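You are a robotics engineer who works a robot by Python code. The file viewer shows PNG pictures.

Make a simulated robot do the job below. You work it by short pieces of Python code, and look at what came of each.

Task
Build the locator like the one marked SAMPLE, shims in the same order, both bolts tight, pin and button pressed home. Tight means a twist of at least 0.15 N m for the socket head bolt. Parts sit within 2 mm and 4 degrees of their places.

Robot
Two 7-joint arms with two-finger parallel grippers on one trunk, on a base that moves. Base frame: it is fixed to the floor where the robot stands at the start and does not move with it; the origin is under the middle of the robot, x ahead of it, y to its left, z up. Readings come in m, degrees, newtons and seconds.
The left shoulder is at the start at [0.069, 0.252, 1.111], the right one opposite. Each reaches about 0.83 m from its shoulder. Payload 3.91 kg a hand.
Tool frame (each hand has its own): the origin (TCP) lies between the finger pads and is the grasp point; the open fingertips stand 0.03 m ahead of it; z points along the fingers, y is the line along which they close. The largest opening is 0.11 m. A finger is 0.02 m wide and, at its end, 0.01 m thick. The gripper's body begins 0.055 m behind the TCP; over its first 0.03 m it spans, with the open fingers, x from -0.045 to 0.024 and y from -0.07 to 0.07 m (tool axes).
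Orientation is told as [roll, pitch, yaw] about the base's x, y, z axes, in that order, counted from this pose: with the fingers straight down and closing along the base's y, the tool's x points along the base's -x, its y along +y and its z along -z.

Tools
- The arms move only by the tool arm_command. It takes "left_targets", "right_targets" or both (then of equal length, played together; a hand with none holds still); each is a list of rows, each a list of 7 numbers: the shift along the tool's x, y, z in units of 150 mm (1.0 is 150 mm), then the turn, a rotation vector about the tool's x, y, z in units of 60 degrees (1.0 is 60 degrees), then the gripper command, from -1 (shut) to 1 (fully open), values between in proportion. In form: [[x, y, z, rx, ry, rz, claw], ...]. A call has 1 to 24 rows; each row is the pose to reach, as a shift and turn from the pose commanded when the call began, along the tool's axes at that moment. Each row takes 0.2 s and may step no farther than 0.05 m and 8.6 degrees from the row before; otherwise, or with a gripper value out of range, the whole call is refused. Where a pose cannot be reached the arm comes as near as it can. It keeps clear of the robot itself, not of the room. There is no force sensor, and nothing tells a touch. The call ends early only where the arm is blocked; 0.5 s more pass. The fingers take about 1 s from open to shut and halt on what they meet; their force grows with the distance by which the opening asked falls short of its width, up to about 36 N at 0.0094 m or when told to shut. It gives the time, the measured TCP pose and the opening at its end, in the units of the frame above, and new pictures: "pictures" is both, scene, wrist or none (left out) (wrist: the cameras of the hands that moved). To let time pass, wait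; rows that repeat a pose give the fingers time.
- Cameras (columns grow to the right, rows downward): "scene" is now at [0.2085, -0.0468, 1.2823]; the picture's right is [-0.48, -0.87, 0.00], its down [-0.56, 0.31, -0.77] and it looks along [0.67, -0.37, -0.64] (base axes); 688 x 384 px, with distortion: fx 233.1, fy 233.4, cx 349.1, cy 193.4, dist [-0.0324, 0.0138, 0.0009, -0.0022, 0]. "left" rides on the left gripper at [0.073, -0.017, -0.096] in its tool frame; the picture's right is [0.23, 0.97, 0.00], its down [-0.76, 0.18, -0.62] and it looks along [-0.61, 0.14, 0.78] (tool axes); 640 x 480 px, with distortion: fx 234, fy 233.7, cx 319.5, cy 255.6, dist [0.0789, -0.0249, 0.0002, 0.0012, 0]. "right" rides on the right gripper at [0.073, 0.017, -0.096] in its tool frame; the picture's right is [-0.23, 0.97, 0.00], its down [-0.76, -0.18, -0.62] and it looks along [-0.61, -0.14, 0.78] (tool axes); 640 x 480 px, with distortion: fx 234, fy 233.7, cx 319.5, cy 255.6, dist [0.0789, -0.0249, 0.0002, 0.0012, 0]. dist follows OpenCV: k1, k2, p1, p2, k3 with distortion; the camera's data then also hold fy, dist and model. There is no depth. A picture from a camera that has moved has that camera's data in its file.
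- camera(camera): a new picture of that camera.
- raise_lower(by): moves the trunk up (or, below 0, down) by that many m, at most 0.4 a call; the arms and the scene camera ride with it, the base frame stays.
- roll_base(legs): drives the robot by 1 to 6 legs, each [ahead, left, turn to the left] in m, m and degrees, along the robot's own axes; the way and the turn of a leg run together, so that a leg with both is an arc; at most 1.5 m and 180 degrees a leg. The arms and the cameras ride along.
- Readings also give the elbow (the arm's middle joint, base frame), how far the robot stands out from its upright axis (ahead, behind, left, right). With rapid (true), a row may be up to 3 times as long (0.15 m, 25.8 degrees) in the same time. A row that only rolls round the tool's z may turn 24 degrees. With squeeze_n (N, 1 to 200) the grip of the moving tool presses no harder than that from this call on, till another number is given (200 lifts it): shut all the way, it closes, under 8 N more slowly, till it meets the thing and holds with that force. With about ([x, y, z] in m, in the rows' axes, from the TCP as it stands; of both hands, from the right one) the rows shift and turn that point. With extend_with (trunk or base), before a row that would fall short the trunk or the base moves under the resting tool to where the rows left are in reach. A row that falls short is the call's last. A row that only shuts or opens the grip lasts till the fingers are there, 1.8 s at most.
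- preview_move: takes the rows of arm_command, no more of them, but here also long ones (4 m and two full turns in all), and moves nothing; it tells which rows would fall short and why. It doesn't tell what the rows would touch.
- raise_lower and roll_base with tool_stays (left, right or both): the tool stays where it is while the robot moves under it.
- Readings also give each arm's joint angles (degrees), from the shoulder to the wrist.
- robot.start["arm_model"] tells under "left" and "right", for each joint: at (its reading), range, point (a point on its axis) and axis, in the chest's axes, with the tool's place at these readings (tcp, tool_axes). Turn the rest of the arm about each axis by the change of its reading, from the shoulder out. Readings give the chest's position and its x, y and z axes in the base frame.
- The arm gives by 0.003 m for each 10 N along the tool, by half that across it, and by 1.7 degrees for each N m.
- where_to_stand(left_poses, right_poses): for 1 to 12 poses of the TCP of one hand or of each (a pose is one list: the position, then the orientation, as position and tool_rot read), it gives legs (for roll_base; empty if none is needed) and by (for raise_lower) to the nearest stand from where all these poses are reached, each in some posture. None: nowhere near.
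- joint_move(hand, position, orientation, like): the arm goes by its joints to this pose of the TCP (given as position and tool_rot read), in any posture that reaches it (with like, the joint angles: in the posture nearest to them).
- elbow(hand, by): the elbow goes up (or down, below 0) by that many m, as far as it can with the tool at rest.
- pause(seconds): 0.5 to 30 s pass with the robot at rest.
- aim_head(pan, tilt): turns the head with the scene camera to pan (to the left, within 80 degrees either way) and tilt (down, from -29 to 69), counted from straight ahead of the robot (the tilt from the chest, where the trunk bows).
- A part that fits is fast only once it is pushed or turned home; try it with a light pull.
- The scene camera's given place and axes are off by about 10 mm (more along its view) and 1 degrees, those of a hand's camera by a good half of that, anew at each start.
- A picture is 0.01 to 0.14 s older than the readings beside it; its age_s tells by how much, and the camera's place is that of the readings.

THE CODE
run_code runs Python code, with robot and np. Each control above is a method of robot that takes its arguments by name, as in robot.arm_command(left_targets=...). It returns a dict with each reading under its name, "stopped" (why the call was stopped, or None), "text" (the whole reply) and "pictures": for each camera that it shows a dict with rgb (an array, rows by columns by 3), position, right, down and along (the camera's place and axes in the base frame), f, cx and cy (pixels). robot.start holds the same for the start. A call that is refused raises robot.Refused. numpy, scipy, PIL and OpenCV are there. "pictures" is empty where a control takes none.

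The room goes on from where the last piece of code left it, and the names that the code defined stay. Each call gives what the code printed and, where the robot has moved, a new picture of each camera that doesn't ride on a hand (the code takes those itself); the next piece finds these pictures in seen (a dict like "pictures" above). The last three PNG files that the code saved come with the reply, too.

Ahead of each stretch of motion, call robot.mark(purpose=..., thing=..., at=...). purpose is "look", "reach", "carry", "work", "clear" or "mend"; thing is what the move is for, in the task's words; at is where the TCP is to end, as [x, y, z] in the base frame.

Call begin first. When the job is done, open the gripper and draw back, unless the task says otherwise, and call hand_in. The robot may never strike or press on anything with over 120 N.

Request:
begin()

```text
The code runs in /workdir/runs/start0.
time: 0.0
left_position: [0.431, 0.0361, 1.1873]
left_tool_rot: [0.0, -0.1, 0.0]
left_finger_gap: 0.1098
left_joint angles: [147.0, 16.2, -78.8, 89.3, -62.1, 107.8, -99.7]
left_elbow: [0.3567, 0.3178, 1.2709]
right_position: [0.2855, -0.228, 1.2322]
right_tool_rot: [0.1, 0.0, 0.0]
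right_finger_gap: 0.1103
right_joint angles: [26.2, 135.5, 50.3, 118.4, -29.2, 96.2, -124.8]
right_elbow: [0.1029, -0.4692, 1.363]
trunk travel left (down, up): [-0.375, 0.139]
robot x, y, heading: [0.0045, -0.0008, 0.1]
stands out: [0.476, 0.3, 0.384, 0.546]
chest position: [0.0524, 0.0005, 1.1207]
chest axes: [[0.8749, 0.0, -0.4843], [0.0, 1.0, 0.0], [0.4843, 0.0, 0.8749]]
head pan, tilt: [-29.0, 39.9]
at 0 s; pictures: scene
```

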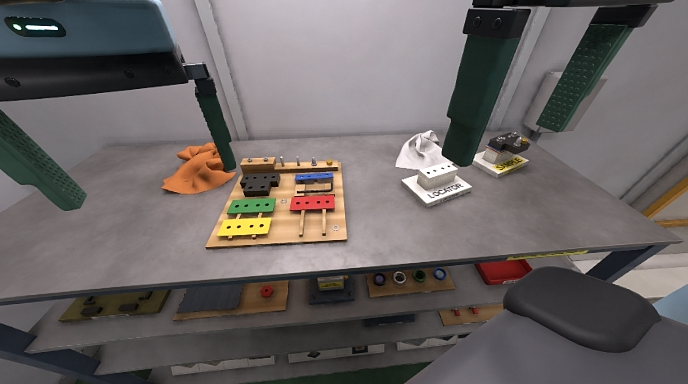

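```python
import numpy as np, cv2, json
from PIL import Image
print(robot.start.keys())
print(robot.start['arm_model'])
for c in ['scene','left','right']:
    r=robot.camera(camera=c)
    p=r['pictures'][c]
    print(c,{k:v for k,v in p.items() if k!='rgb'})
    im=Image.fromarray(p['rgb'])
    if c=='scene': im=im.resize((1376*1,768),Image.LANCZOS)
    im.save(f'{c}.png')
print(r['text'])
```

```text
dict_keys(['stopped', 'text', 'time', 'left_position', 'left_tool_rot', 'left_finger_gap', 'left_joint angles', 'left_elbow', 'right_position', 'right_tool_rot', 'right_finger_gap', 'right_joint angles', 'right_elbow', 'trunk travel left (down, up)', 'robot x, y, heading', 'stands out', 'chest position', 'chest axes', 'head pan, tilt', 'pictures', 'arm_model'])
{'left': {'at': [147.03, 16.17, -78.77, 89.25, -62.08, 107.76, -99.7], 'range': [[-66.0, 170.0], [-23.0, 147.0], [-147.0, 147.0], [2.0, 144.0], [-164.0, 164.0], [-115.0, 115.0], [-172.0, 172.0]], 'point': [[0.02, 0.182, 0.0], [0.02, 0.252, 0.0], [0.0722, 0.2798, 0.0804], [0.1935, 0.3164, 0.2782], [0.2084, 0.2329, 0.3362], [0.2068, 0.0369, 0.4084], [0.2335, 0.0368, 0.3604]], 'axis': [[0.0, -1.0, 0.0], [-0.8389, 0.0, 0.5442], [-0.5227, -0.2784, -0.8058], [0.8524, -0.187, -0.4883], [0.0079, 0.9384, -0.3456], [0.8611, 0.1693, 0.4794], [-0.4866, 0.0007, 0.8736]], 'slides': [False, False, False, False, False, False, False], 'tcp': [0.2992, 0.0367, 0.2424], 'tool_axes': [[-0.8736, -0.0008, -0.4866], [-0.0003, 1.0, -0.001], [0.4866, -0.0007, -0.8736]]}, 'right': {'at': [26.17, 135.49, 50.32, 118.41, -29.18, 96.18, -124.82], 'range': [[-66.0, 170.0], [-23.0, 147.0], [-147.0, 147.0], [2.0, 144.0], [-164.0, 164.0], [-115.0, 115.0], [-172.0, 172.0]], 'point': [[0.02, -0.182, 0.0], [0.02, -0.252, 0.0], [-0.0114, -0.322, 0.0639],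 [-0.0746, -0.4689, 0.236], [-0.0344, -0.3993, 0.3001], [0.0584, -0.2288, 0.3772], [0.085, -0.2288, 0.3291]], 'axis': [[0.0, -1.0, 0.0], [-0.8975, 0.0, -0.441], [-0.3145, -0.7011, 0.64], [-0.8881, 0.4553, 0.0623], [0.4444, 0.8163, 0.3691], [-0.7183, 0.5709, -0.3976], [0.4843, 0.0, -0.8749]], 'slides': [False, False, False, False, False, False, False], 'tcp': [0.1504, -0.2288, 0.2109], 'tool_axes': [[-0.8749, -0.0001, -0.4843], [-0.0001, 1.0, 0.0], [0.4843, 0.0, -0.8749]]}}
scene {'position': array([ 0.2085, -0.0468,  1.2823]), 'right': array([-0.4845, -0.8748,  0.    ]), 'down': array([-0.5616,  0.311 , -0.7667]), 'along': array([ 0.6707, -0.3714, -0.642 ]), 'f': 233.1, 'cx': 349.1, 'cy': 193.4, 'fy': 233.4, 'dist': array([-0.0324,  0.0138,  0.0009, -0.0022,  0.    ]), 'model': 'radial', 'age_s': 0.043}
left {'position': array([0.3579, 0.019 , 1.2826]), 'right': array([-0.2278,  0.9738, -0.0015]), 'down': array([0.7608, 0.1789, 0.6238]), 'along': array([ 0.6077,  0.1409, -0.7816]), 'f': 234.0, 'cx': 319.5, 'cy': 255.6, 'fy': 233.7, 'dist': array([ 0.0789, -0.0249,  0.0002,  0.0012,  0.    ]), 'model': 'radial', 'age_s': 0.046}
right {'position': array([ 0.2115, -0.2123,  1.3276]), 'right': array([2.277e-01, 9.738e-01, 4.000e-04]), 'down': array([ 0.7611, -0.1782,  0.6237]), 'along': array([ 0.6074, -0.1417, -0.7817]), 'f': 234.0, 'cx': 319.5, 'cy': 255.6, 'fy': 233.7, 'dist': array([ 0.0789, -0.0249,  0.0002,  0.0012,  0.    ]), 'model': 'radial', 'age_s': 0.035}
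taken
at 0 s; pictures: scene.png, left.png, right.png
```

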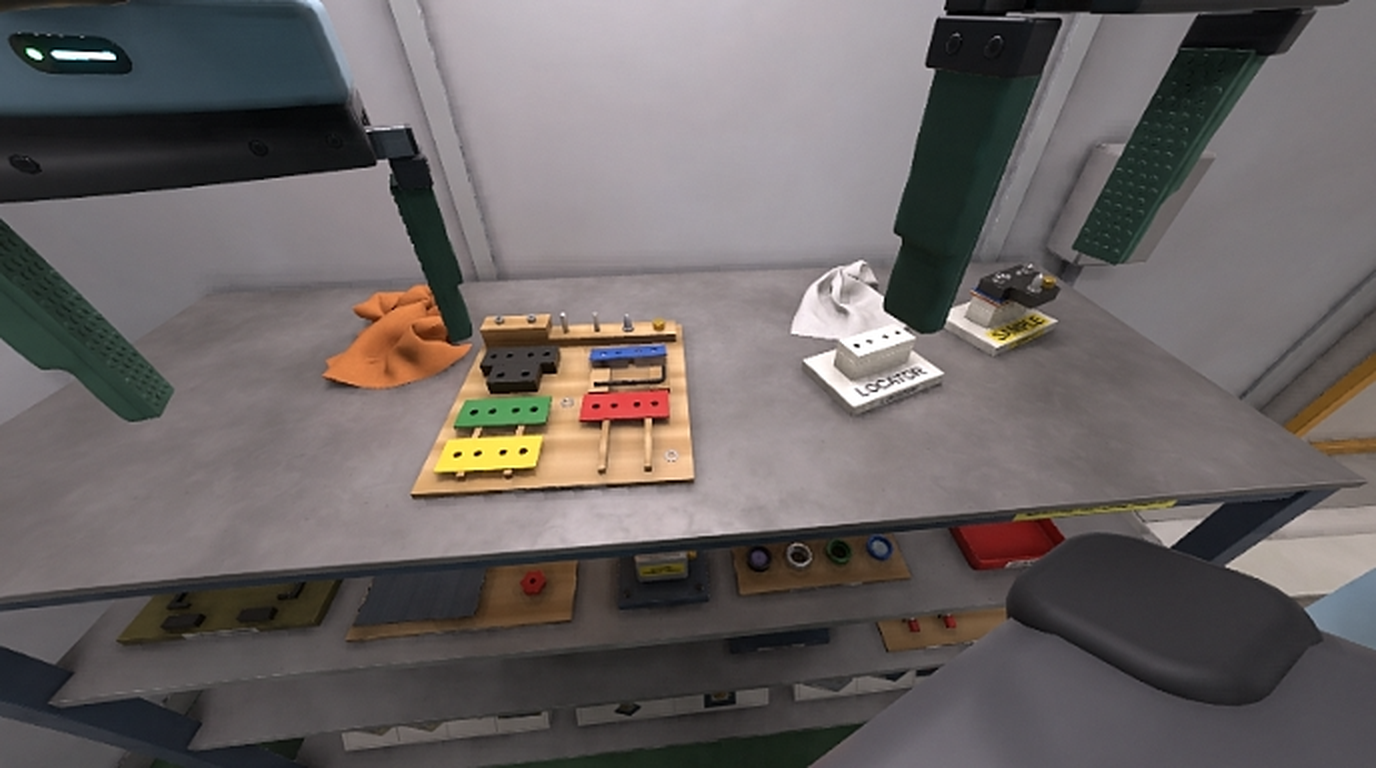

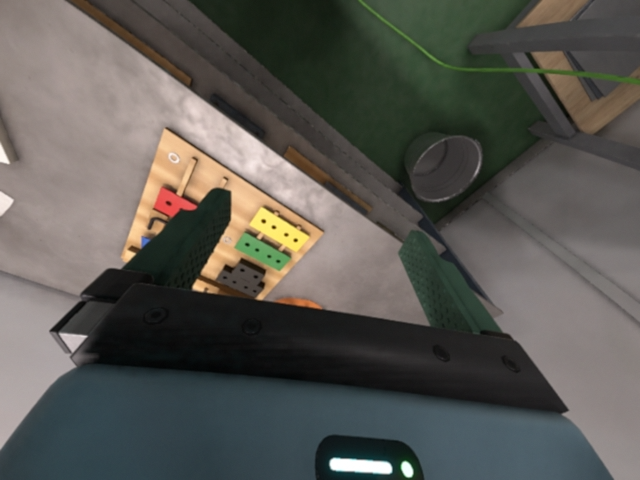

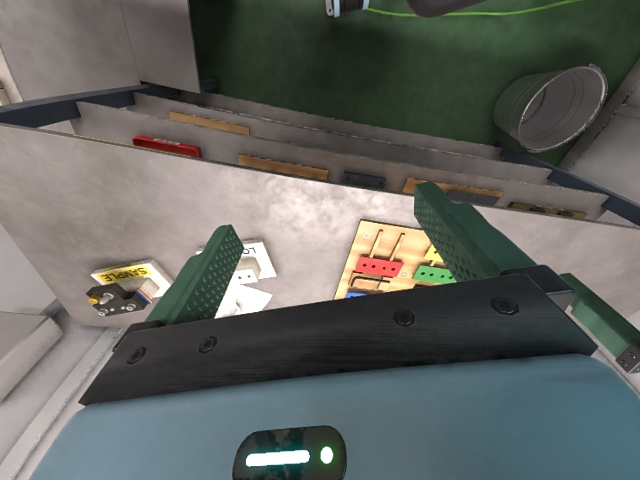

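```python
from scipy.spatial.transform import Rotation as Rot
np.set_printoptions(precision=4,suppress=True,linewidth=160)
def Kof(p): return np.array([[p['f'],0,p['cx']],[0,p.get('fy',p['f']),p['cy']],[0,0,1.]])
def Rof(p):
    R=np.stack([p['right'],p['down'],p['along']],1)
    u,s,vt=np.linalg.svd(R); return u@vt
def ray(p,uv):
    n=cv2.undistortPointsIter(np.array([[uv]],float),Kof(p),np.array(p['dist'],float),None,None,(3,100,1e-9))[0,0]
    d=Rof(p)@np.array([n[0],n[1],1.]); return np.array(p['position'],float),d/np.linalg.norm(d)
def onz(p,uv,z):
    o,d=ray(p,uv); return o+d*(z-o[2])/d[2]
def proj(p,X):
    X=np.atleast_2d(np.array(X,float)); Xc=(X-p['position'])@Rof(p)
    uv,_=cv2.projectPoints(Xc,np.zeros(3),np.zeros(3),Kof(p),np.array(p['dist'],float)); return uv[:,0]
def tri(obs):
    A=np.zeros((3,3));b=np.zeros(3)
    for p,uv in obs:
        o,d=ray(p,uv);M=np.eye(3)-np.outer(d,d);A+=M;b+=M@o
    X=np.linalg.solve(A,b)
    return X,[np.round(proj(p,X)[0]-uv,1) for p,uv in obs]
from PIL import ImageDraw
def crop(p,box,s,name,grid=10,pts=None):
    x0,y0,x1,y1=box
    im=Image.fromarray(p['rgb']).crop(box).resize((int((x1-x0)*s),int((y1-y0)*s)),Image.BICUBIC)
    d=ImageDraw.Draw(im)
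    if grid:
        for x in range(-(-x0//grid)*grid,x1,grid):
            X=(x-x0+.5)*s; d.line([X,0,X,6],fill=(255,255,0)); d.text((X+2,6),str(x),fill=(255,255,0))
        for y in range(-(-y0//grid)*grid,y1,grid):
            Y=(y-y0+.5)*s; d.line([0,Y,6,Y],fill=(255,255,0)); d.text((8,Y-4),str(y),fill=(255,255,0))
    if pts is not None:
        for u,v in pts:
            X=(u-x0+.5)*s;Y=(v-y0+.5)*s
            d.line([X-4,Y,X+4,Y],fill=(255,0,255));d.line([X,Y-4,X,Y+4],fill=(255,0,255))
    im.save(name)
def cam(c): return robot.camera(camera=c)['pictures'][c]
S0=cam('scene');L0=cam('left');R0=cam('right')
crop(S0,(200,145,360,255),8,'a.png')
crop(S0,(390,120,545,215),8,'b.png')
crop(R0,(70,230,290,330),6,'c.png')
```

```text
at 0 s; pictures: a.png, b.png, c.png
```

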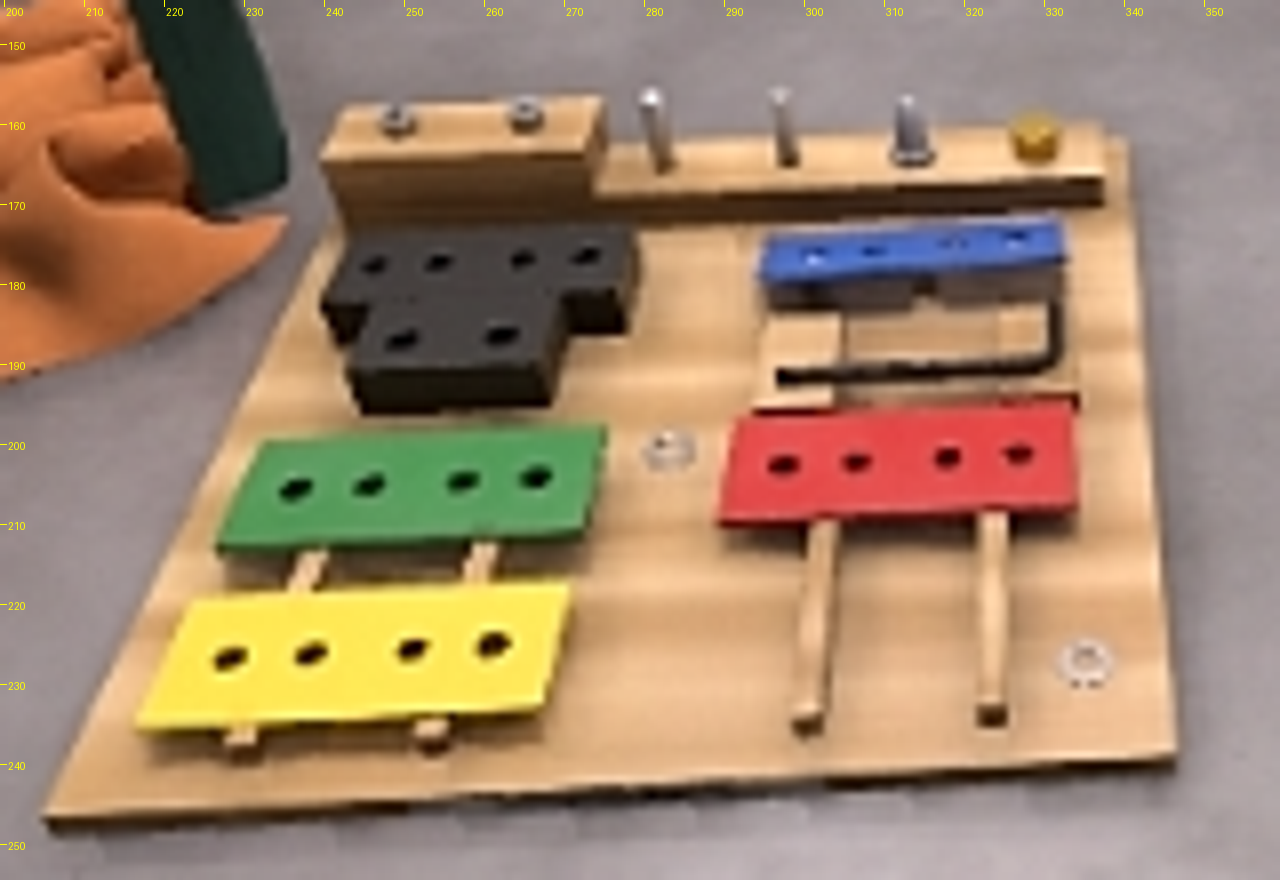

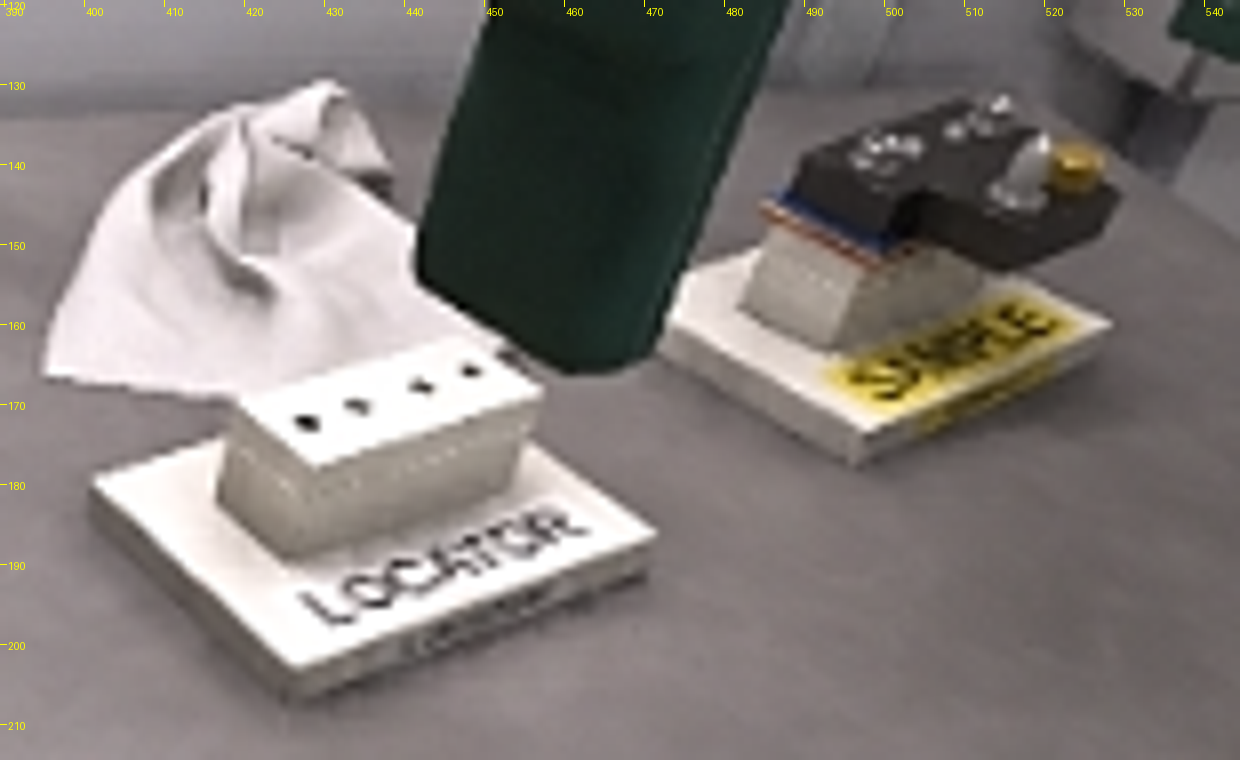

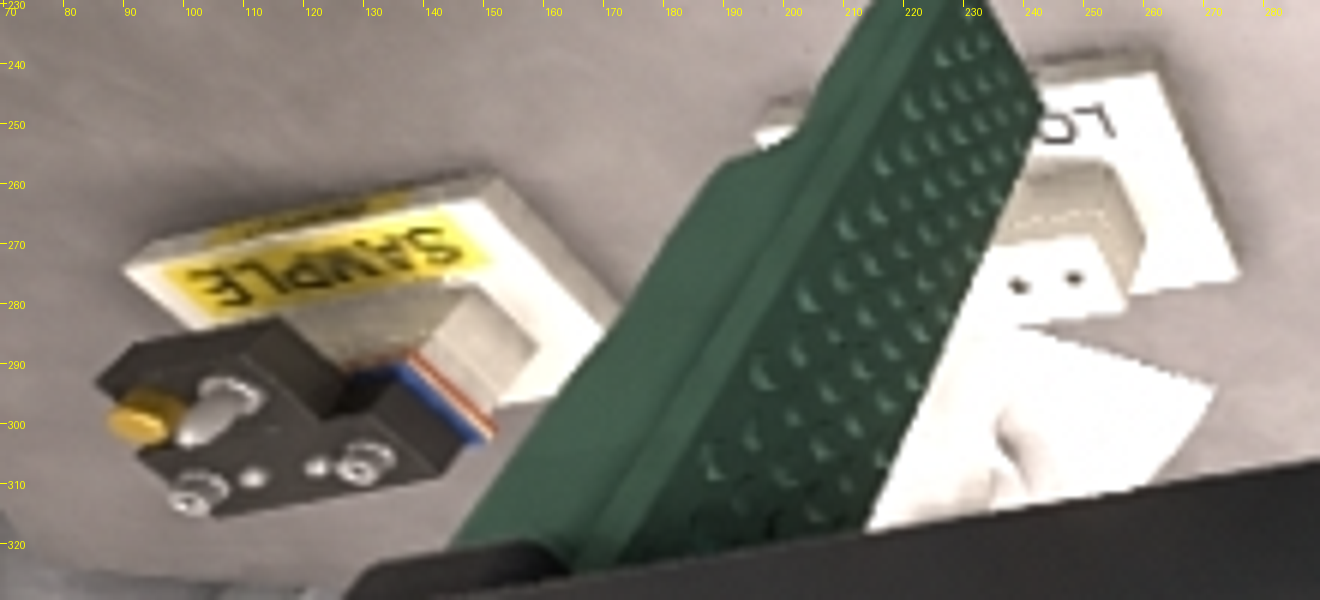

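```python
crop(R0,(330,210,470,310),8,'a.png')
crop(L0,(110,115,340,315),5,'b.png')
```

```text
at 0 s; pictures: a.png, b.png
```

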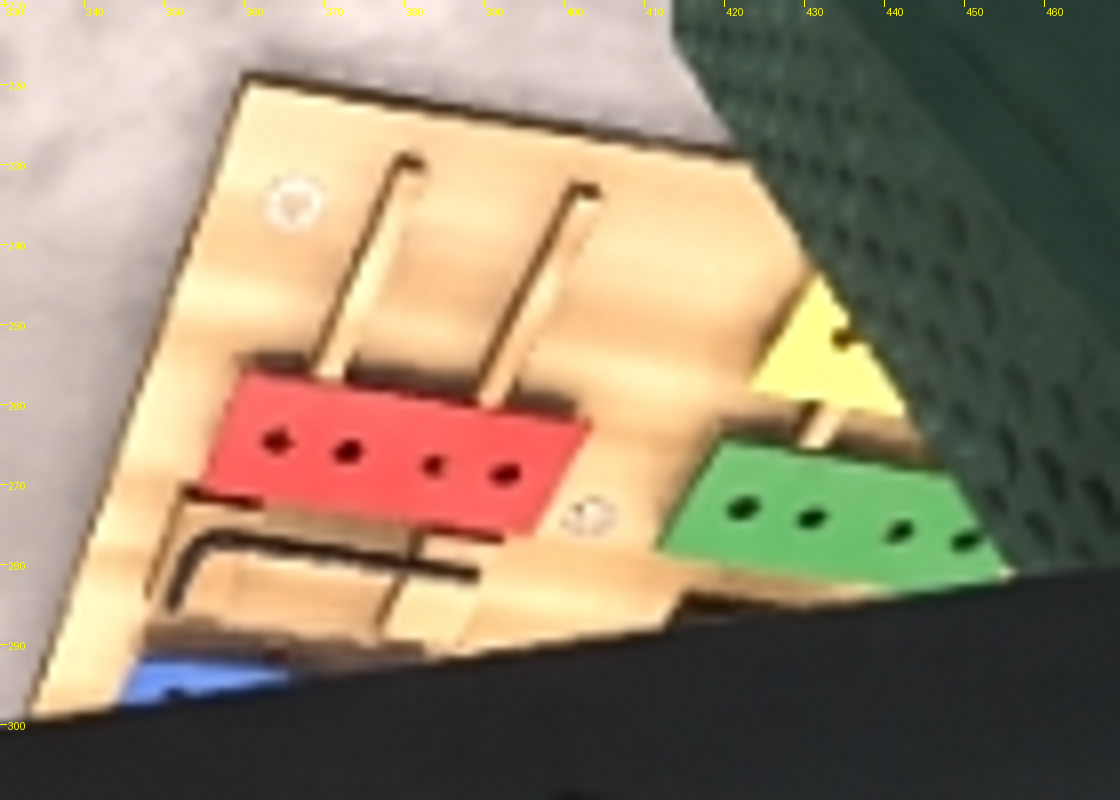

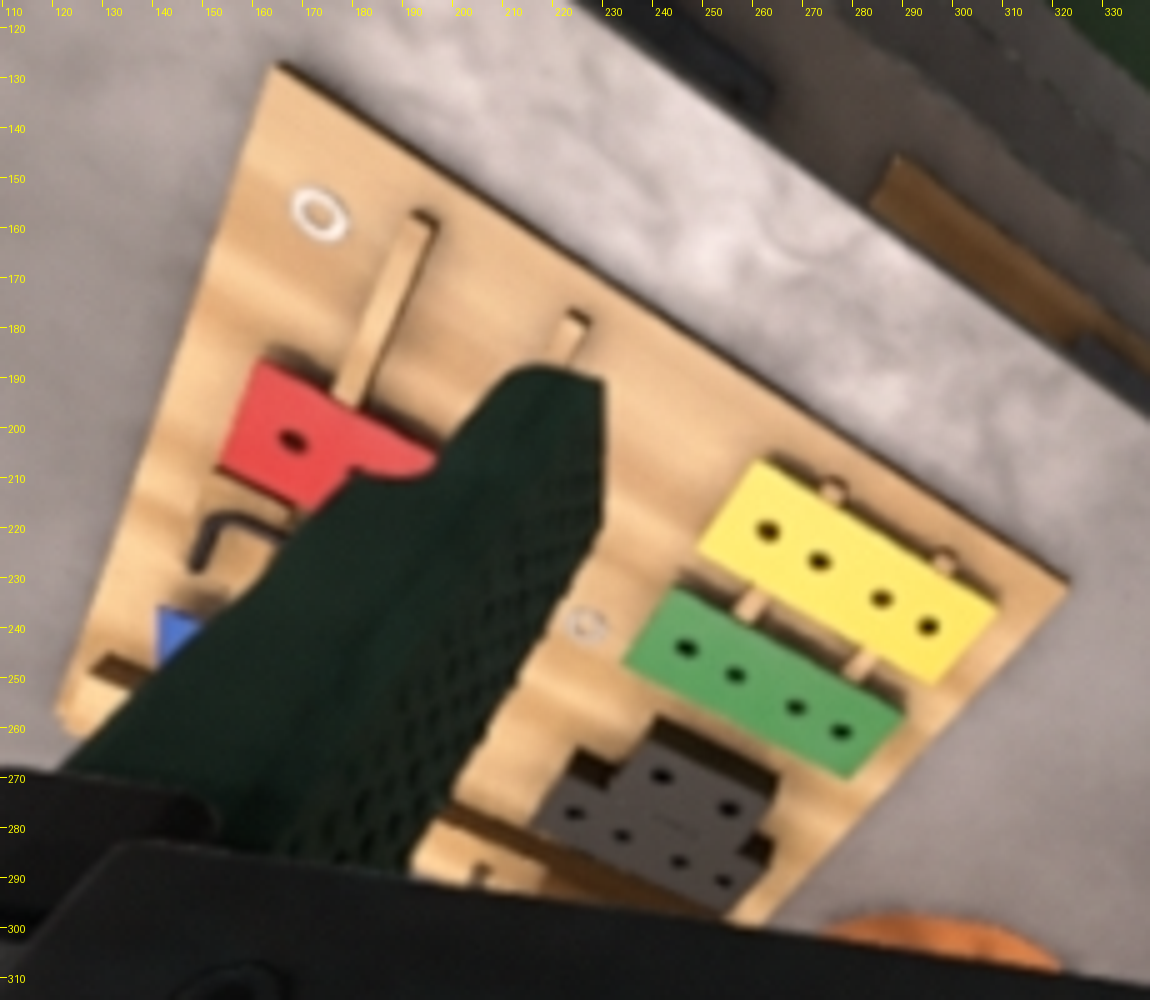

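```python
def T(name,obs):
    X,e=tri(obs);print(name,X,e);return X
T('board FR',[(S0,(346,238.5)),(L0,(164.5,127.8)),(R0,(360,219.8))])
T('board FL',[(S0,(205.3,246.3)),(L0,(323,231.5))])
T('washer1',[(S0,(335,227.3)),(L0,(173.3,157.2)),(R0,(366.2,234.7))])
T('washer2',[(S0,(283,200.5)),(L0,(226.5,239.4)),(R0,(402.8,273.6))])
T('red h4',[(S0,(326.8,201.2)),(L0,(168,202.4)),(R0,(364,264.4))])
T('red h1',[(S0,(297.4,202.4)),(R0,(392.6,268.5))])
T('green h4',[(S0,(266.5,204)),(L0,(246.7,244)),(R0,(422.3,272.8))])
T('green h1',[(S0,(236.4,205.5)),(L0,(277.7,260.7)),(R0,(450,277))])
T('yel h4',[(S0,(261.2,224.8)),(L0,(263,220.5)),(R0,(434.8,251.6))])
T('yel h1',[(S0,(228.3,226.6)),(L0,(295,239.6))])
T('loc h1',[(S0,(427.8,172.2)),(R0,(248.5,275.7))])
T('loc h2',[(S0,(434,170.2)),(R0,(239.2,277))])
T('loc FL',[(S0,(426.5,202.8)),(R0,(262,241.5))])
T('samp FL',[(S0,(496.8,173.6)),(R0,(149,262.5))])
T('samp FR',[(S0,(528.3,159.7)),(R0,(90,274.3))])
T('samp button',[(S0,(524,139)),(R0,(91.5,299.5))])
```

```text
board FR [ 0.4807 -0.187   0.8941] [array([-1.4,  3.6]), array([-3.9, -1.6]), array([-0.1,  2.9])]
board FL [0.5954 0.0728 0.9049] [array([-4. ,  2.5]), array([-4.1,  0.4])]
washer1 [ 0.5182 -0.1791  0.898 ] [array([-1.8,  3. ]), array([-3.3, -1.8]), array([-0.4,  2.6])]
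washer2 [ 0.6543 -0.1041  0.9009] [array([-2.3,  2.9]), array([-2.8, -1.5]), array([-0.3,  2.8])]
red h4 [ 0.5936 -0.1942  0.9085] [array([-2. ,  2.5]), array([-3.3, -1.5]), array([-0.5,  2.2])]
red h1 [ 0.5931 -0.1323  0.9363] [array([0.9, 1.4]), array([0.7, 1.5])]
green h4 [ 0.6462 -0.0637  0.9146] [array([-3.1,  2.8]), array([-3.3, -1.5]), array([-0.5,  2.4])]
green h1 [ 0.6721 -0.0014  0.917 ] [array([-3.4,  2.8]), array([-3.2, -1.5]), array([-0.4,  2.4])]
yel h4 [ 0.5894 -0.0381  0.9112] [array([-3.2,  3.4]), array([-3.5, -1.4]), array([-0.5,  2.6])]
yel h1 [0.6253 0.0242 0.9071] [array([-3.2,  2.4]), array([-3.9,  0.7])]
loc h1 [ 0.5217 -0.4416  0.9574] [array([0.7, 0.9]), array([0.5, 1.1])]
loc h2 [ 0.5225 -0.464   0.9553] [array([0.7, 0.9]), array([0.5, 1.2])]
loc FL [ 0.4662 -0.3958  0.9207] [array([0.8, 1. ]), array([0.6, 1.3])]
samp FL [ 0.4717 -0.6727  0.9069] [array([0.6, 0.6]), array([0.5, 0.8])]
samp FR [ 0.4659 -0.8106  0.9162] [array([0.3, 0.2]), array([0.3, 0.4])]
samp button [ 0.4839 -0.7611  0.9874] [array([0.6, 0.5]), array([0.5, 0.9])]
at 0 s; pictures: none, as the robot has not moved
```

```python
zt=0.89
for uv in [(0,301),(200,281),(400,262),(600,246),(682,241),(105,146),(520,131)]:
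    print(uv,onz(S0,uv,zt))
for uv in [(0,124),(200,160),(330,182),(640,228)]:
    print('R',uv,onz(R0,uv,zt))
for n,uv,z in [('FR',(346,238.5),.895),('FL',(205.3,246.3),.895),('BR',(340.5,162),.895),('bolt1',(249,159),.94),('bolt2',(265,158.5),.94),('dow1',(282,165),.91),('dow2',(298,164.5),.91),('pin',(313.5,164),.91),('but',(329,163),.91),
  ('locFL',(426.5,202.8),.905),('locFR',(471.5,186),.905),('locBL',(400.5,179.7),.905),('sFL',(496.8,173.6),.905),('sFR',(528.3,159.7),.905)]:
    print(n,onz(S0,uv,z))
```

```text
(0, 301) [0.6567 0.3745 0.89  ]
(200, 281) [0.5327 0.0839 0.89  ]
(400, 262) [ 0.3886 -0.26    0.89  ]
(600, 246) [ 0.2116 -0.6543  0.89  ]
(682, 241) [ 0.1364 -0.8211  0.89  ]
(105, 146) [1.2647 0.3524 0.89  ]
(520, 131) [ 0.6269 -1.0544  0.89  ]
R (0, 124) [ 0.1746 -0.7257  0.89  ]
R (200, 160) [ 0.2925 -0.4482  0.89  ]
R (330, 182) [ 0.3816 -0.2315  0.89  ]
R (640, 228) [0.6309 0.3681 0.89  ]
FR [ 0.4871 -0.1937  0.895 ]
FL [0.6084 0.0684 0.895 ]
BR [ 0.7579 -0.3207  0.895 ]
bolt1 [ 0.8322 -0.0731  0.94  ]
bolt2 [ 0.8129 -0.1129  0.94  ]
dow1 [ 0.8051 -0.1535  0.91  ]
dow2 [ 0.7849 -0.1953  0.91  ]
pin [ 0.7653 -0.2359  0.91  ]
but [ 0.7481 -0.278   0.91  ]
locFL [ 0.4811 -0.4118  0.905 ]
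locFR [ 0.4722 -0.5641  0.905 ]
locBL [ 0.5857 -0.4155  0.905 ]
sFL [ 0.4755 -0.6769  0.905 ]
sFR [ 0.475  -0.8346  0.905 ]
at 0 s; pictures: none, as the robot has not moved
```

```python
yb=-24
rack=[[0.832,-0.073,0.97,0,0,yb],[0.748,-0.278,0.95,0,0,yb],[0.60,0.0,0.93,0,0,yb]]
loc=[[0.53,-0.49,0.98,0,0,-3],[0.53,-0.49,1.05,0,0,-3]]
for name,kw in [('R all',dict(right_poses=rack+loc)),('L all',dict(left_poses=rack+loc)),('L rack R loc',dict(left_poses=rack,right_poses=loc)),('both all',dict(left_poses=rack+loc,right_poses=rack+loc)),('R rack',dict(right_poses=rack))]:
    try:
        r=robot.where_to_stand(**kw);print(name,r['text'])
    except Exception as e: print(name,e)
```

```text
R all legs: [[0.15, 0.0, 0.0], [0.0, 0.0, 30.0]]
by: 0.0
L all legs: [[0.075, -0.15, 0.0], [0.0, 0.0, -60.0]]
by: 0.0
L rack R loc legs: [[0.075, -0.15, 0.0], [0.0, 0.0, -30.0]]
by: 0.0
both all legs: None
by: None
R rack legs: [[0.15, 0.0, 0.0], [0.0, 0.0, 30.0]]
by: 0.0
at 0 s; pictures: scene
```

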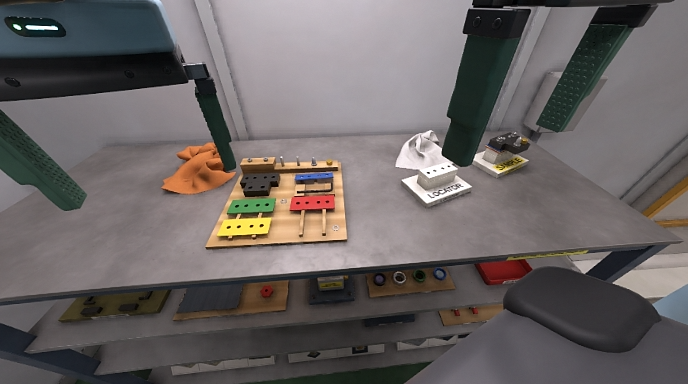

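```python
for uv in [(330,15),(440,16)]:
    for z in (0.05,0.15,0.3): print(uv,z,onz(R0,uv,z))
AM=robot.start['arm_model']
R0t=np.diag([-1.,1,-1])
def rpy2R(rpy): return Rot.from_euler('xyz',rpy,degrees=True).as_matrix()@R0t
def R2rpy(R): return Rot.from_matrix(R@R0t).as_euler('xyz',degrees=True)
def fk_chest(h,q,full=False):
    m=AM[h];R=np.eye(3);t=np.zeros(3);pts=[];axs=[]
    for i in range(7):
        a=np.array(m['axis'][i]);a=a/np.linalg.norm(a);p=np.array(m['point'][i])
        pts.append(R@p+t);axs.append(R@a)
        Ri=Rot.from_rotvec(a*np.radians(q[i]-m['at'][i])).as_matrix()
        t=t+R@(p-Ri@p);R=R@Ri
    P=R@np.array(m['tcp'])+t;Rt=R@np.array(m['tool_axes']).T
    return (P,Rt,np.array(pts),np.array(axs)) if full else (P,Rt)
st=robot.start
def chest(r): return np.array(r['chest position']),np.array(r['chest axes']).T
def fk(h,q,ch):
    P,R=fk_chest(h,q);return ch[0]+ch[1]@P,ch[1]@R
for h in ['left','right']:
    P,R=fk(h,st[h+'_joint angles'],chest(st));print(P,R2rpy(R))
def ik(h,P,R,ch,q0,it=200,wmid=0.02):
    Pc=ch[1].T@(np.array(P)-ch[0]);Rc=ch[1].T@R
    rg=np.array(AM[h]['range']);q=np.array(q0,float);mid=rg.mean(1);half=(rg[:,1]-rg[:,0])/2
    for k in range(it):
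        p,r,pts,axs=fk_chest(h,q,True)
        e=np.r_[Pc-p,0.3*Rot.from_matrix(Rc@r.T).as_rotvec()]
        J=np.vstack([np.cross(axs,p-pts).T,0.3*axs.T])
        Ji=J.T@np.linalg.inv(J@J.T+1e-4*np.eye(6))
        g=-wmid*((q-mid)/half)**5*(k<it-20)
        dq=Ji@e+(np.eye(7)-Ji@J)@g*5
        dq*=min(1,0.2/ (np.abs(dq).max()+1e-9))
        q=np.clip(q+np.degrees(dq),rg[:,0],rg[:,1])
    return q,np.linalg.norm(e)
def chest_at(x,y,hd,dz=0):
    Rz=Rot.from_euler('z',hd,degrees=True).as_matrix();c=chest(st)
    return np.array([x,y,dz])+Rz@(c[0]-np.array([.0045,0,0])),Rz@c[1]
nb=np.array([np.cos(np.radians(-23.5)),np.sin(np.radians(-23.5)),0]);lb=np.array([-nb[1],nb[0],0])
tg={'bolt':([0.832,-0.073,0.95],-24),'button':([0.748,-0.278,0.93],-24),'yellow':([0.60,0.0,0.93],-24),'washer':([0.518,-0.179,0.92],-24),'loc':([0.53,-0.49,0.98],-3),'samp':([0.45,-0.70,1.05],-3)}
for (a,l,hd) in [(0.14,0.25,-23.5),(0.14,0.15,0),(0.14,0.06,20),(0.14,0.0,-23.5)]:
    c=a*nb+l*lb;ch=chest_at(c[0],c[1],hd);print('stand',a,l,hd,c)
    for n,(P,y) in tg.items():
        q,e=ik('right',P,rpy2R([0,0,y]),ch,[60,40,0,60,0,60,-90]);print('  ',n,q.round(0),round(e,4))
```

```text
(330, 15) 0.05 [ 0.0942 -0.1452  0.05  ]
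(330, 15) 0.15 [ 0.1034 -0.1504  0.15  ]
(330, 15) 0.3 [ 0.1172 -0.1583  0.3   ]
(440, 16) 0.05 [0.1938 0.2516 0.05  ]
(440, 16) 0.15 [0.1952 0.2153 0.15  ]
(440, 16) 0.3 [0.1973 0.1608 0.3   ]
[0.4316 0.0376 1.1875] [ 0.0384 -0.1344  0.0484]
[ 0.2861 -0.2284  1.2325] [-0.0296 -0.0255 -0.0354]
stand 0.14 0.25 -23.5 [0.2281 0.1734 0.    ]
   bolt [ 122.  -19.  -89.   11.  -89.   92. -150.] 0.0018
   button [ 122.   22.  -94.   56.  -86.   89. -146.] 0.0
   yellow [127.  16. -96. 109. -84.  84. -88.] 0.0
   washer [ 121.   52.  -93.  126.  -89.   88. -105.] 0.0
   loc [128. -11.  92.  78. -98. -91. -88.] 0.0
   samp [ 121.   44.   -6.   21.    4. -109.  -64.] 0.0346
stand 0.14 0.15 0 [0.1882 0.0817 0.    ]
   bolt [ 124.   19.  -96.   59.  -84.   89. -116.] 0.0
   button [ 121.   54.  -92.   87.  -89.   90. -123.] 0.0
   yellow [126.  29. -96. 117. -86.  85. -68.] 0.0
   washer [116.  68. -87. 142. -90.  91. -82.] 0.0
   loc [  68.  107.  -41.  108.  -78.   86. -171.] 0.0
   samp [  79.  102.  -38.   62.  -89.  105. -172.] 0.2169
stand 0.14 0.06 20 [ 0.1523 -0.0008  0.    ]
   bolt [ 125.   40.  -95.   73.  -86.   90. -103.] 0.0
   button [ 112.   76.  -81.  101.  -91.   93. -111.] 0.0
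   yellow [125.  41. -95. 121. -87.  87. -57.] 0.0
   washer [  3. 115.  19. 144. -86.  66. -66.] 0.0584
   loc [  99.  130.  -72.  122.  -78.   86. -164.] 0.0
   samp [ 113.  131.  -68.   82.  -89.  108. -172.] 0.1752
stand 0.14 0.0 -23.5 [ 0.1284 -0.0558  0.    ]
   bolt [ 121.  -23.  -88.   10.  -92.   84. -131.] 0.1777
   button [ 119.  -18.  -86.   13.  -94.   90. -146.] 0.0366
   yellow [122. -23. -92.  54. -86.  89. -96.] 0.0676
   washer [126.   7. -97. 102. -85.  83. -86.] 0.0
   loc [  94.  -23.   40.   98.  -72. -115.  -68.] 0.1696
   samp [ 134.  -13.   91.   75. -104.  -97.  -83.] 0.0
at 0 s; pictures: none, as the robot has not moved
```

```python
for a in (0.8,0.85,0.9,0.95,1.0,1.1):
    P=a*nb+0.0*lb
    r=robot.where_to_stand(right_poses=[[P[0],P[1],0.95,0,0,-24]])
    lg=r['legs']
    print(a,lg,r['by'], None if not lg else np.array(lg[0][:2])@nb[:2])
r=robot.where_to_stand(right_poses=rack+loc+[[0.45,-0.70,1.05,0,0,-3]]);print(r['text'])
```

```text
0.8 [[0.15, 0.0, 0.0]] 0.0 0.1375590111577686
0.85 [[0.15, 0.0, 0.0], [0.0, 0.0, 15.0]] 0.0 0.1375590111577686
0.9 [[0.15, 0.0, 0.0], [0.0, 0.0, 30.0]] 0.0 0.1375590111577686
0.95 [[0.15, 0.0, 0.0], [0.0, 0.0, 30.0]] 0.0 0.1375590111577686
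1.0 None None None
1.1 None None None
legs: [[0.15, 0.0, 0.0], [0.0, 0.0, 30.0]]
by: 0.0
at 0 s; pictures: scene
```

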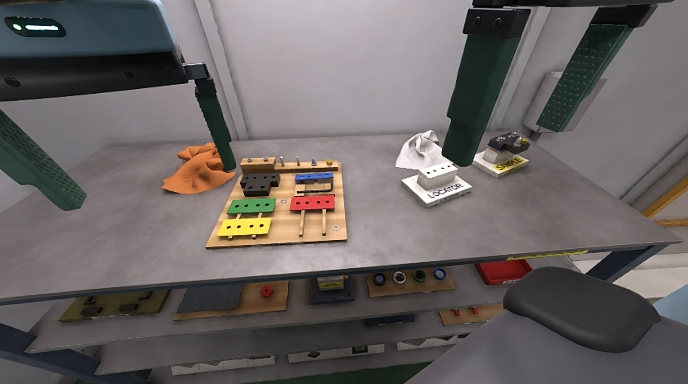

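```python
print({k:v for k,v in st.items() if k not in('pictures','arm_model','text')})
tg={'bolt':([0.832,-0.073,0.95],-24),'button':([0.748,-0.278,0.93],-24),'yellow':([0.60,0.0,0.93],-24),'washer':([0.518,-0.179,0.92],-24),'loc':([0.53,-0.52,0.98],-3),'loc hi':([0.53,-0.52,1.08],-3)}
for (a,l,hd) in [(0.135,-0.108,-40),(0.135,-0.16,-40),(0.135,-0.16,-50),(0.135,-0.2,-45),(0.135,-0.12,-55)]:
    c=a*nb+l*lb;ch=chest_at(c[0],c[1],hd);print('stand',a,l,hd,c)
    for n,(P,y) in tg.items():
        q,e=ik('left',P,rpy2R([0,0,y]),ch,[120,30,-80,70,-80,90,-90]);print('  ',n,q.round(0),round(e,4))
    for n,P,rp in [('samp',[0.45,-0.70,1.0],[0,0,-3]),('hold',[0.53,-0.56,0.93],[45,0,0])]:
        q,e=ik('right',P,rpy2R(rp),ch,[120,30,-80,70,-80,90,-90]);print('  R',n,q.round(0),round(e,4))
```

```text
{'stopped': None, 'time': 0.0, 'left_position': [0.431, 0.0361, 1.1873], 'left_tool_rot': [0.0, -0.1, 0.0], 'left_finger_gap': 0.1098, 'left_joint angles': [147.0, 16.2, -78.8, 89.3, -62.1, 107.8, -99.7], 'left_elbow': [0.3567, 0.3178, 1.2709], 'right_position': [0.2855, -0.228, 1.2322], 'right_tool_rot': [0.1, 0.0, 0.0], 'right_finger_gap': 0.1103, 'right_joint angles': [26.2, 135.5, 50.3, 118.4, -29.2, 96.2, -124.8], 'right_elbow': [0.1029, -0.4692, 1.363], 'trunk travel left (down, up)': [-0.375, 0.139], 'robot x, y, heading': [0.0045, -0.0008, 0.1], 'stands out': [0.476, 0.3, 0.384, 0.546], 'chest position': [0.0524, 0.0005, 1.1207], 'chest axes': [[0.8749, 0.0, -0.4843], [0.0, 1.0, 0.0], [0.4843, 0.0, 0.8749]], 'head pan, tilt': [-29.0, 39.9]}
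stand 0.135 -0.108 -40 [ 0.0807 -0.1529  0.    ]
   bolt [ 121.   68.  -87.   75.  -90.   94. -157.] 0.0
   button [ 122.   46.  -93.   79.  -88.   89. -132.] 0.0
   yellow [  72.  108.  -49.  134.  -84.   77. -134.] 0.0
   washer [117.  66. -88. 138. -90.  91. -92.] 0.0
   loc [129.   5. -96.  65. -79.  90. -84.] 0.0
   loc hi [139.   3. -95.  57. -71.  97. -89.] 0.0
  R samp [ 126.   23.  -88.   62.  -86.   97. -172.] 0.0276
  R hold [ 109.   -3.  -55.   21.  -83.  106. -172.] 0.1075
stand 0.135 -0.16 -40 [ 0.06   -0.2006  0.    ]
   bolt [ 120.   71.  -87.   69.  -91.   95. -165.] 0.0
   button [ 121.   53.  -92.   80.  -89.   90. -136.] 0.0
   yellow [  77.  114.  -58.  129.  -82.   74. -145.] 0.0
   washer [ 110.   77.  -81.  140.  -91.   92. -101.] 0.0
   loc [130.  15. -96.  77. -79.  89. -82.] 0.0
   loc hi [140.  13. -95.  70. -71.  97. -86.] 0.0
  R samp [ 128.   19.  -92.   65.  -82.   94. -171.] 0.0
  R hold [ 108.   -6.  -55.   25.  -83.  102. -172.] 0.0794
stand 0.135 -0.16 -50 [ 0.06   -0.2006  0.    ]
   bolt [ 100.   88.  -65.   77.  -92.   96. -165.] 0.0
   button [ 117.   71.  -86.   91.  -91.   92. -133.] 0.0
   yellow [  93.  130.  -77.  132.  -82.   74. -151.] 0.0
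   washer [  81.   97.  -54.  144.  -89.   85. -103.] 0.0236
   loc [130.  31. -96.  90. -81.  90. -75.] 0.0
   loc hi [140.  29. -95.  84. -72.  98. -78.] 0.0
  R samp [ 126.   -1.  -87.   43.  -88.   97. -172.] 0.0545
  R hold [ 110.  -17.  -62.   20.  -78.  100. -171.] 0.1307
stand 0.135 -0.2 -45 [ 0.0441 -0.2372  0.    ]
   bolt [ 115.   80.  -79.   68.  -93.   96. -172.] 0.0
   button [ 119.   66.  -88.   86.  -90.   92. -139.] 0.0
   yellow [  90.  124.  -73.  125.  -81.   74. -157.] 0.0
   washer [  82.   96.  -55.  143.  -89.   86. -110.] 0.0
   loc [130.  30. -96.  90. -81.  90. -78.] 0.0
   loc hi [140.  28. -95.  84. -72.  97. -81.] 0.0
  R samp [ 128.    6.  -92.   56.  -82.   94. -172.] 0.0
  R hold [ 113.  -21.  -61.    7.  -79.  100. -172.] 0.0876
stand 0.135 -0.12 -55 [ 0.076  -0.1639  0.    ]
   bolt [  77.   98.  -49.   85.  -85.   89. -160.] 0.0
   button [ 114.   75.  -83.   96.  -91.   93. -128.] 0.0
   yellow [  95.  135.  -79.  137.  -83.   73. -146.] 0.0
   washer [ 80.  97. -53. 144. -89.  85. -95.] 0.0478
   loc [130.  33. -96.  89. -81.  90. -72.] 0.0
   loc hi [140.  30. -95.  83. -72.  98. -75.] 0.0
  R samp [ 126.  -15.  -87.   16.  -89.   97. -172.] 0.1484
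  R hold [ 111.  -18.  -65.   16.  -75.  102. -169.] 0.1696
at 0 s; pictures: none, as the robot has not moved
```

```python
print(onz(R0,(198,92),0),onz(R0,(140,84),0))
th=np.radians(-42);D=np.array([0.075-0.0045,-0.15+0.0008])
c,s=np.cos(-th/2),np.sin(-th/2)
v=np.array([[c,-s],[s,c]])@D/(np.sin(th/2)/(th/2));print(v)
robot.mark(purpose='reach',thing='stand at the bench, facing the parts board and the locator',at=[0.42,-0.41,1.187])
r=robot.roll_base(legs=[[float(v[0]),float(v[1]),-42.0]]);print(r['text'])
robot.mark(purpose='look',thing='parts board and locator',at=r['left_position'])
r=robot.aim_head(pan=25,tilt=48);print(r['text'])
last=r
S1=r['pictures']['scene'];L1=cam('left');R1=cam('right')
Image.fromarray(L1['rgb']).save('a.png');Image.fromarray(R1['rgb']).save('b.png')
```

```text
[ 0.1917 -0.7739  0.    ] [ 0.1134 -1.0065  0.    ]
[ 0.122  -0.1166]
time: 2.7
left_position: [0.4092, -0.4139, 1.188]
left_tool_rot: [0.0, -0.3, -42.5]
left_finger_gap: 0.1098
left_joint angles: [147.0, 16.2, -78.8, 89.3, -62.1, 107.8, -99.7]
left_elbow: [0.5421, -0.1571, 1.2703]
right_position: [0.1225, -0.51, 1.2318]
right_tool_rot: [0.0, 0.0, -42.7]
right_finger_gap: 0.1103
right_joint angles: [26.2, 135.5, 50.3, 118.4, -29.2, 96.2, -124.8]
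right_elbow: [-0.1727, -0.5625, 1.3655]
trunk travel left (down, up): [-0.375, 0.139]
robot x, y, heading: [0.067, -0.148, -42.7]
stands out: [0.475, 0.3, 0.383, 0.546]
chest position: [0.1044, -0.1839, 1.121]
chest axes: [[0.6444, -0.5917, -0.4843], [0.6765, 0.7364, 0.0004], [0.3564, -0.3279, 0.8749]]
head pan, tilt: [-29.0, 39.9]
time: 4.8
left_position: [0.4096, -0.4138, 1.188]
left_tool_rot: [0.0, -0.2, -42.5]
left_finger_gap: 0.1098
left_joint angles: [147.0, 16.2, -78.8, 89.3, -62.1, 107.8, -99.7]
left_elbow: [0.5416, -0.1563, 1.2699]
right_position: [0.1228, -0.5098, 1.2318]
right_tool_rot: [0.0, 0.0, -42.7]
right_finger_gap: 0.1103
right_joint angles: [26.2, 135.5, 50.3, 118.4, -29.2, 96.2, -124.8]
right_elbow: [-0.1727, -0.5625, 1.3655]
trunk travel left (down, up): [-0.375, 0.139]
robot x, y, heading: [0.067, -0.1482, -42.7]
stands out: [0.476, 0.3, 0.384, 0.546]
chest position: [0.1047, -0.1837, 1.121]
chest axes: [[0.6442, -0.592, -0.4843], [0.6767, 0.7363, 0.0], [0.3566, -0.3277, 0.8749]]
head pan, tilt: [25.0, 47.9]
at 5 s; pictures: scene, a.png, b.png
```

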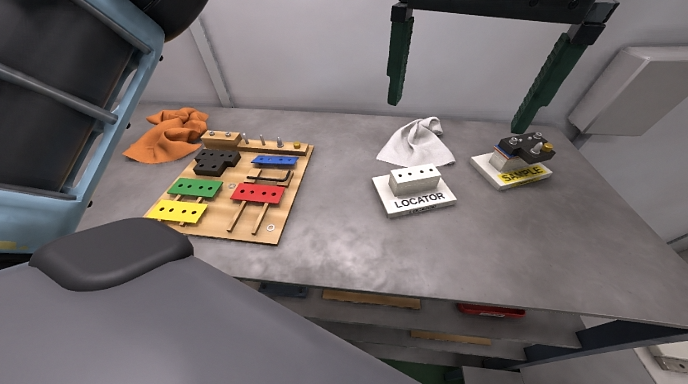

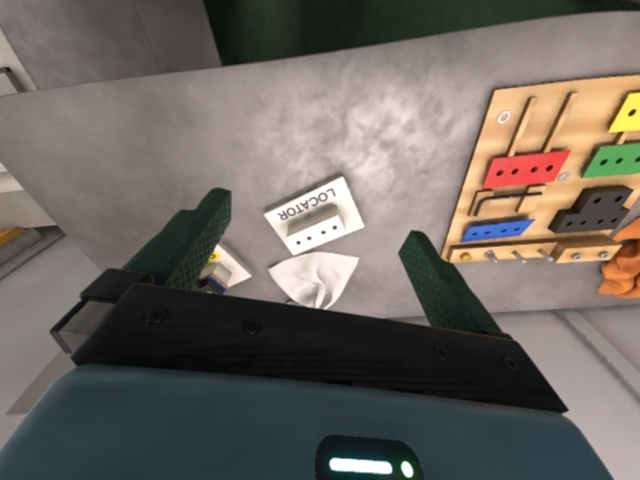

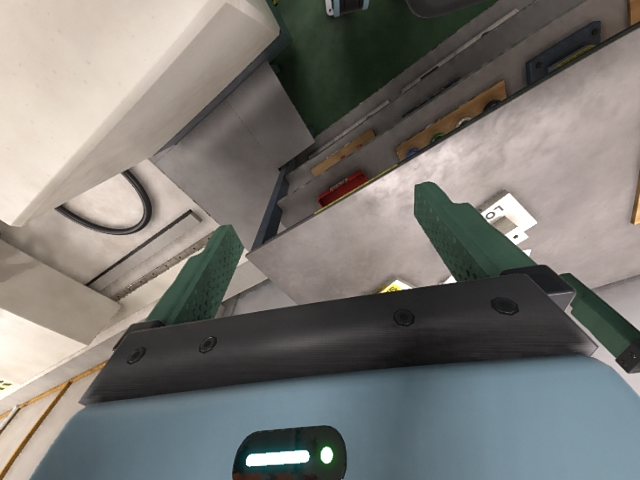

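```python
crop(S1,(460,120,570,200),11,'a.png')
crop(S1,(365,155,465,225),11,'b.png')
crop(L1,(435,80,640,280),6,'c.png')
```

```text
at 5 s; pictures: a.png, b.png, c.png
```

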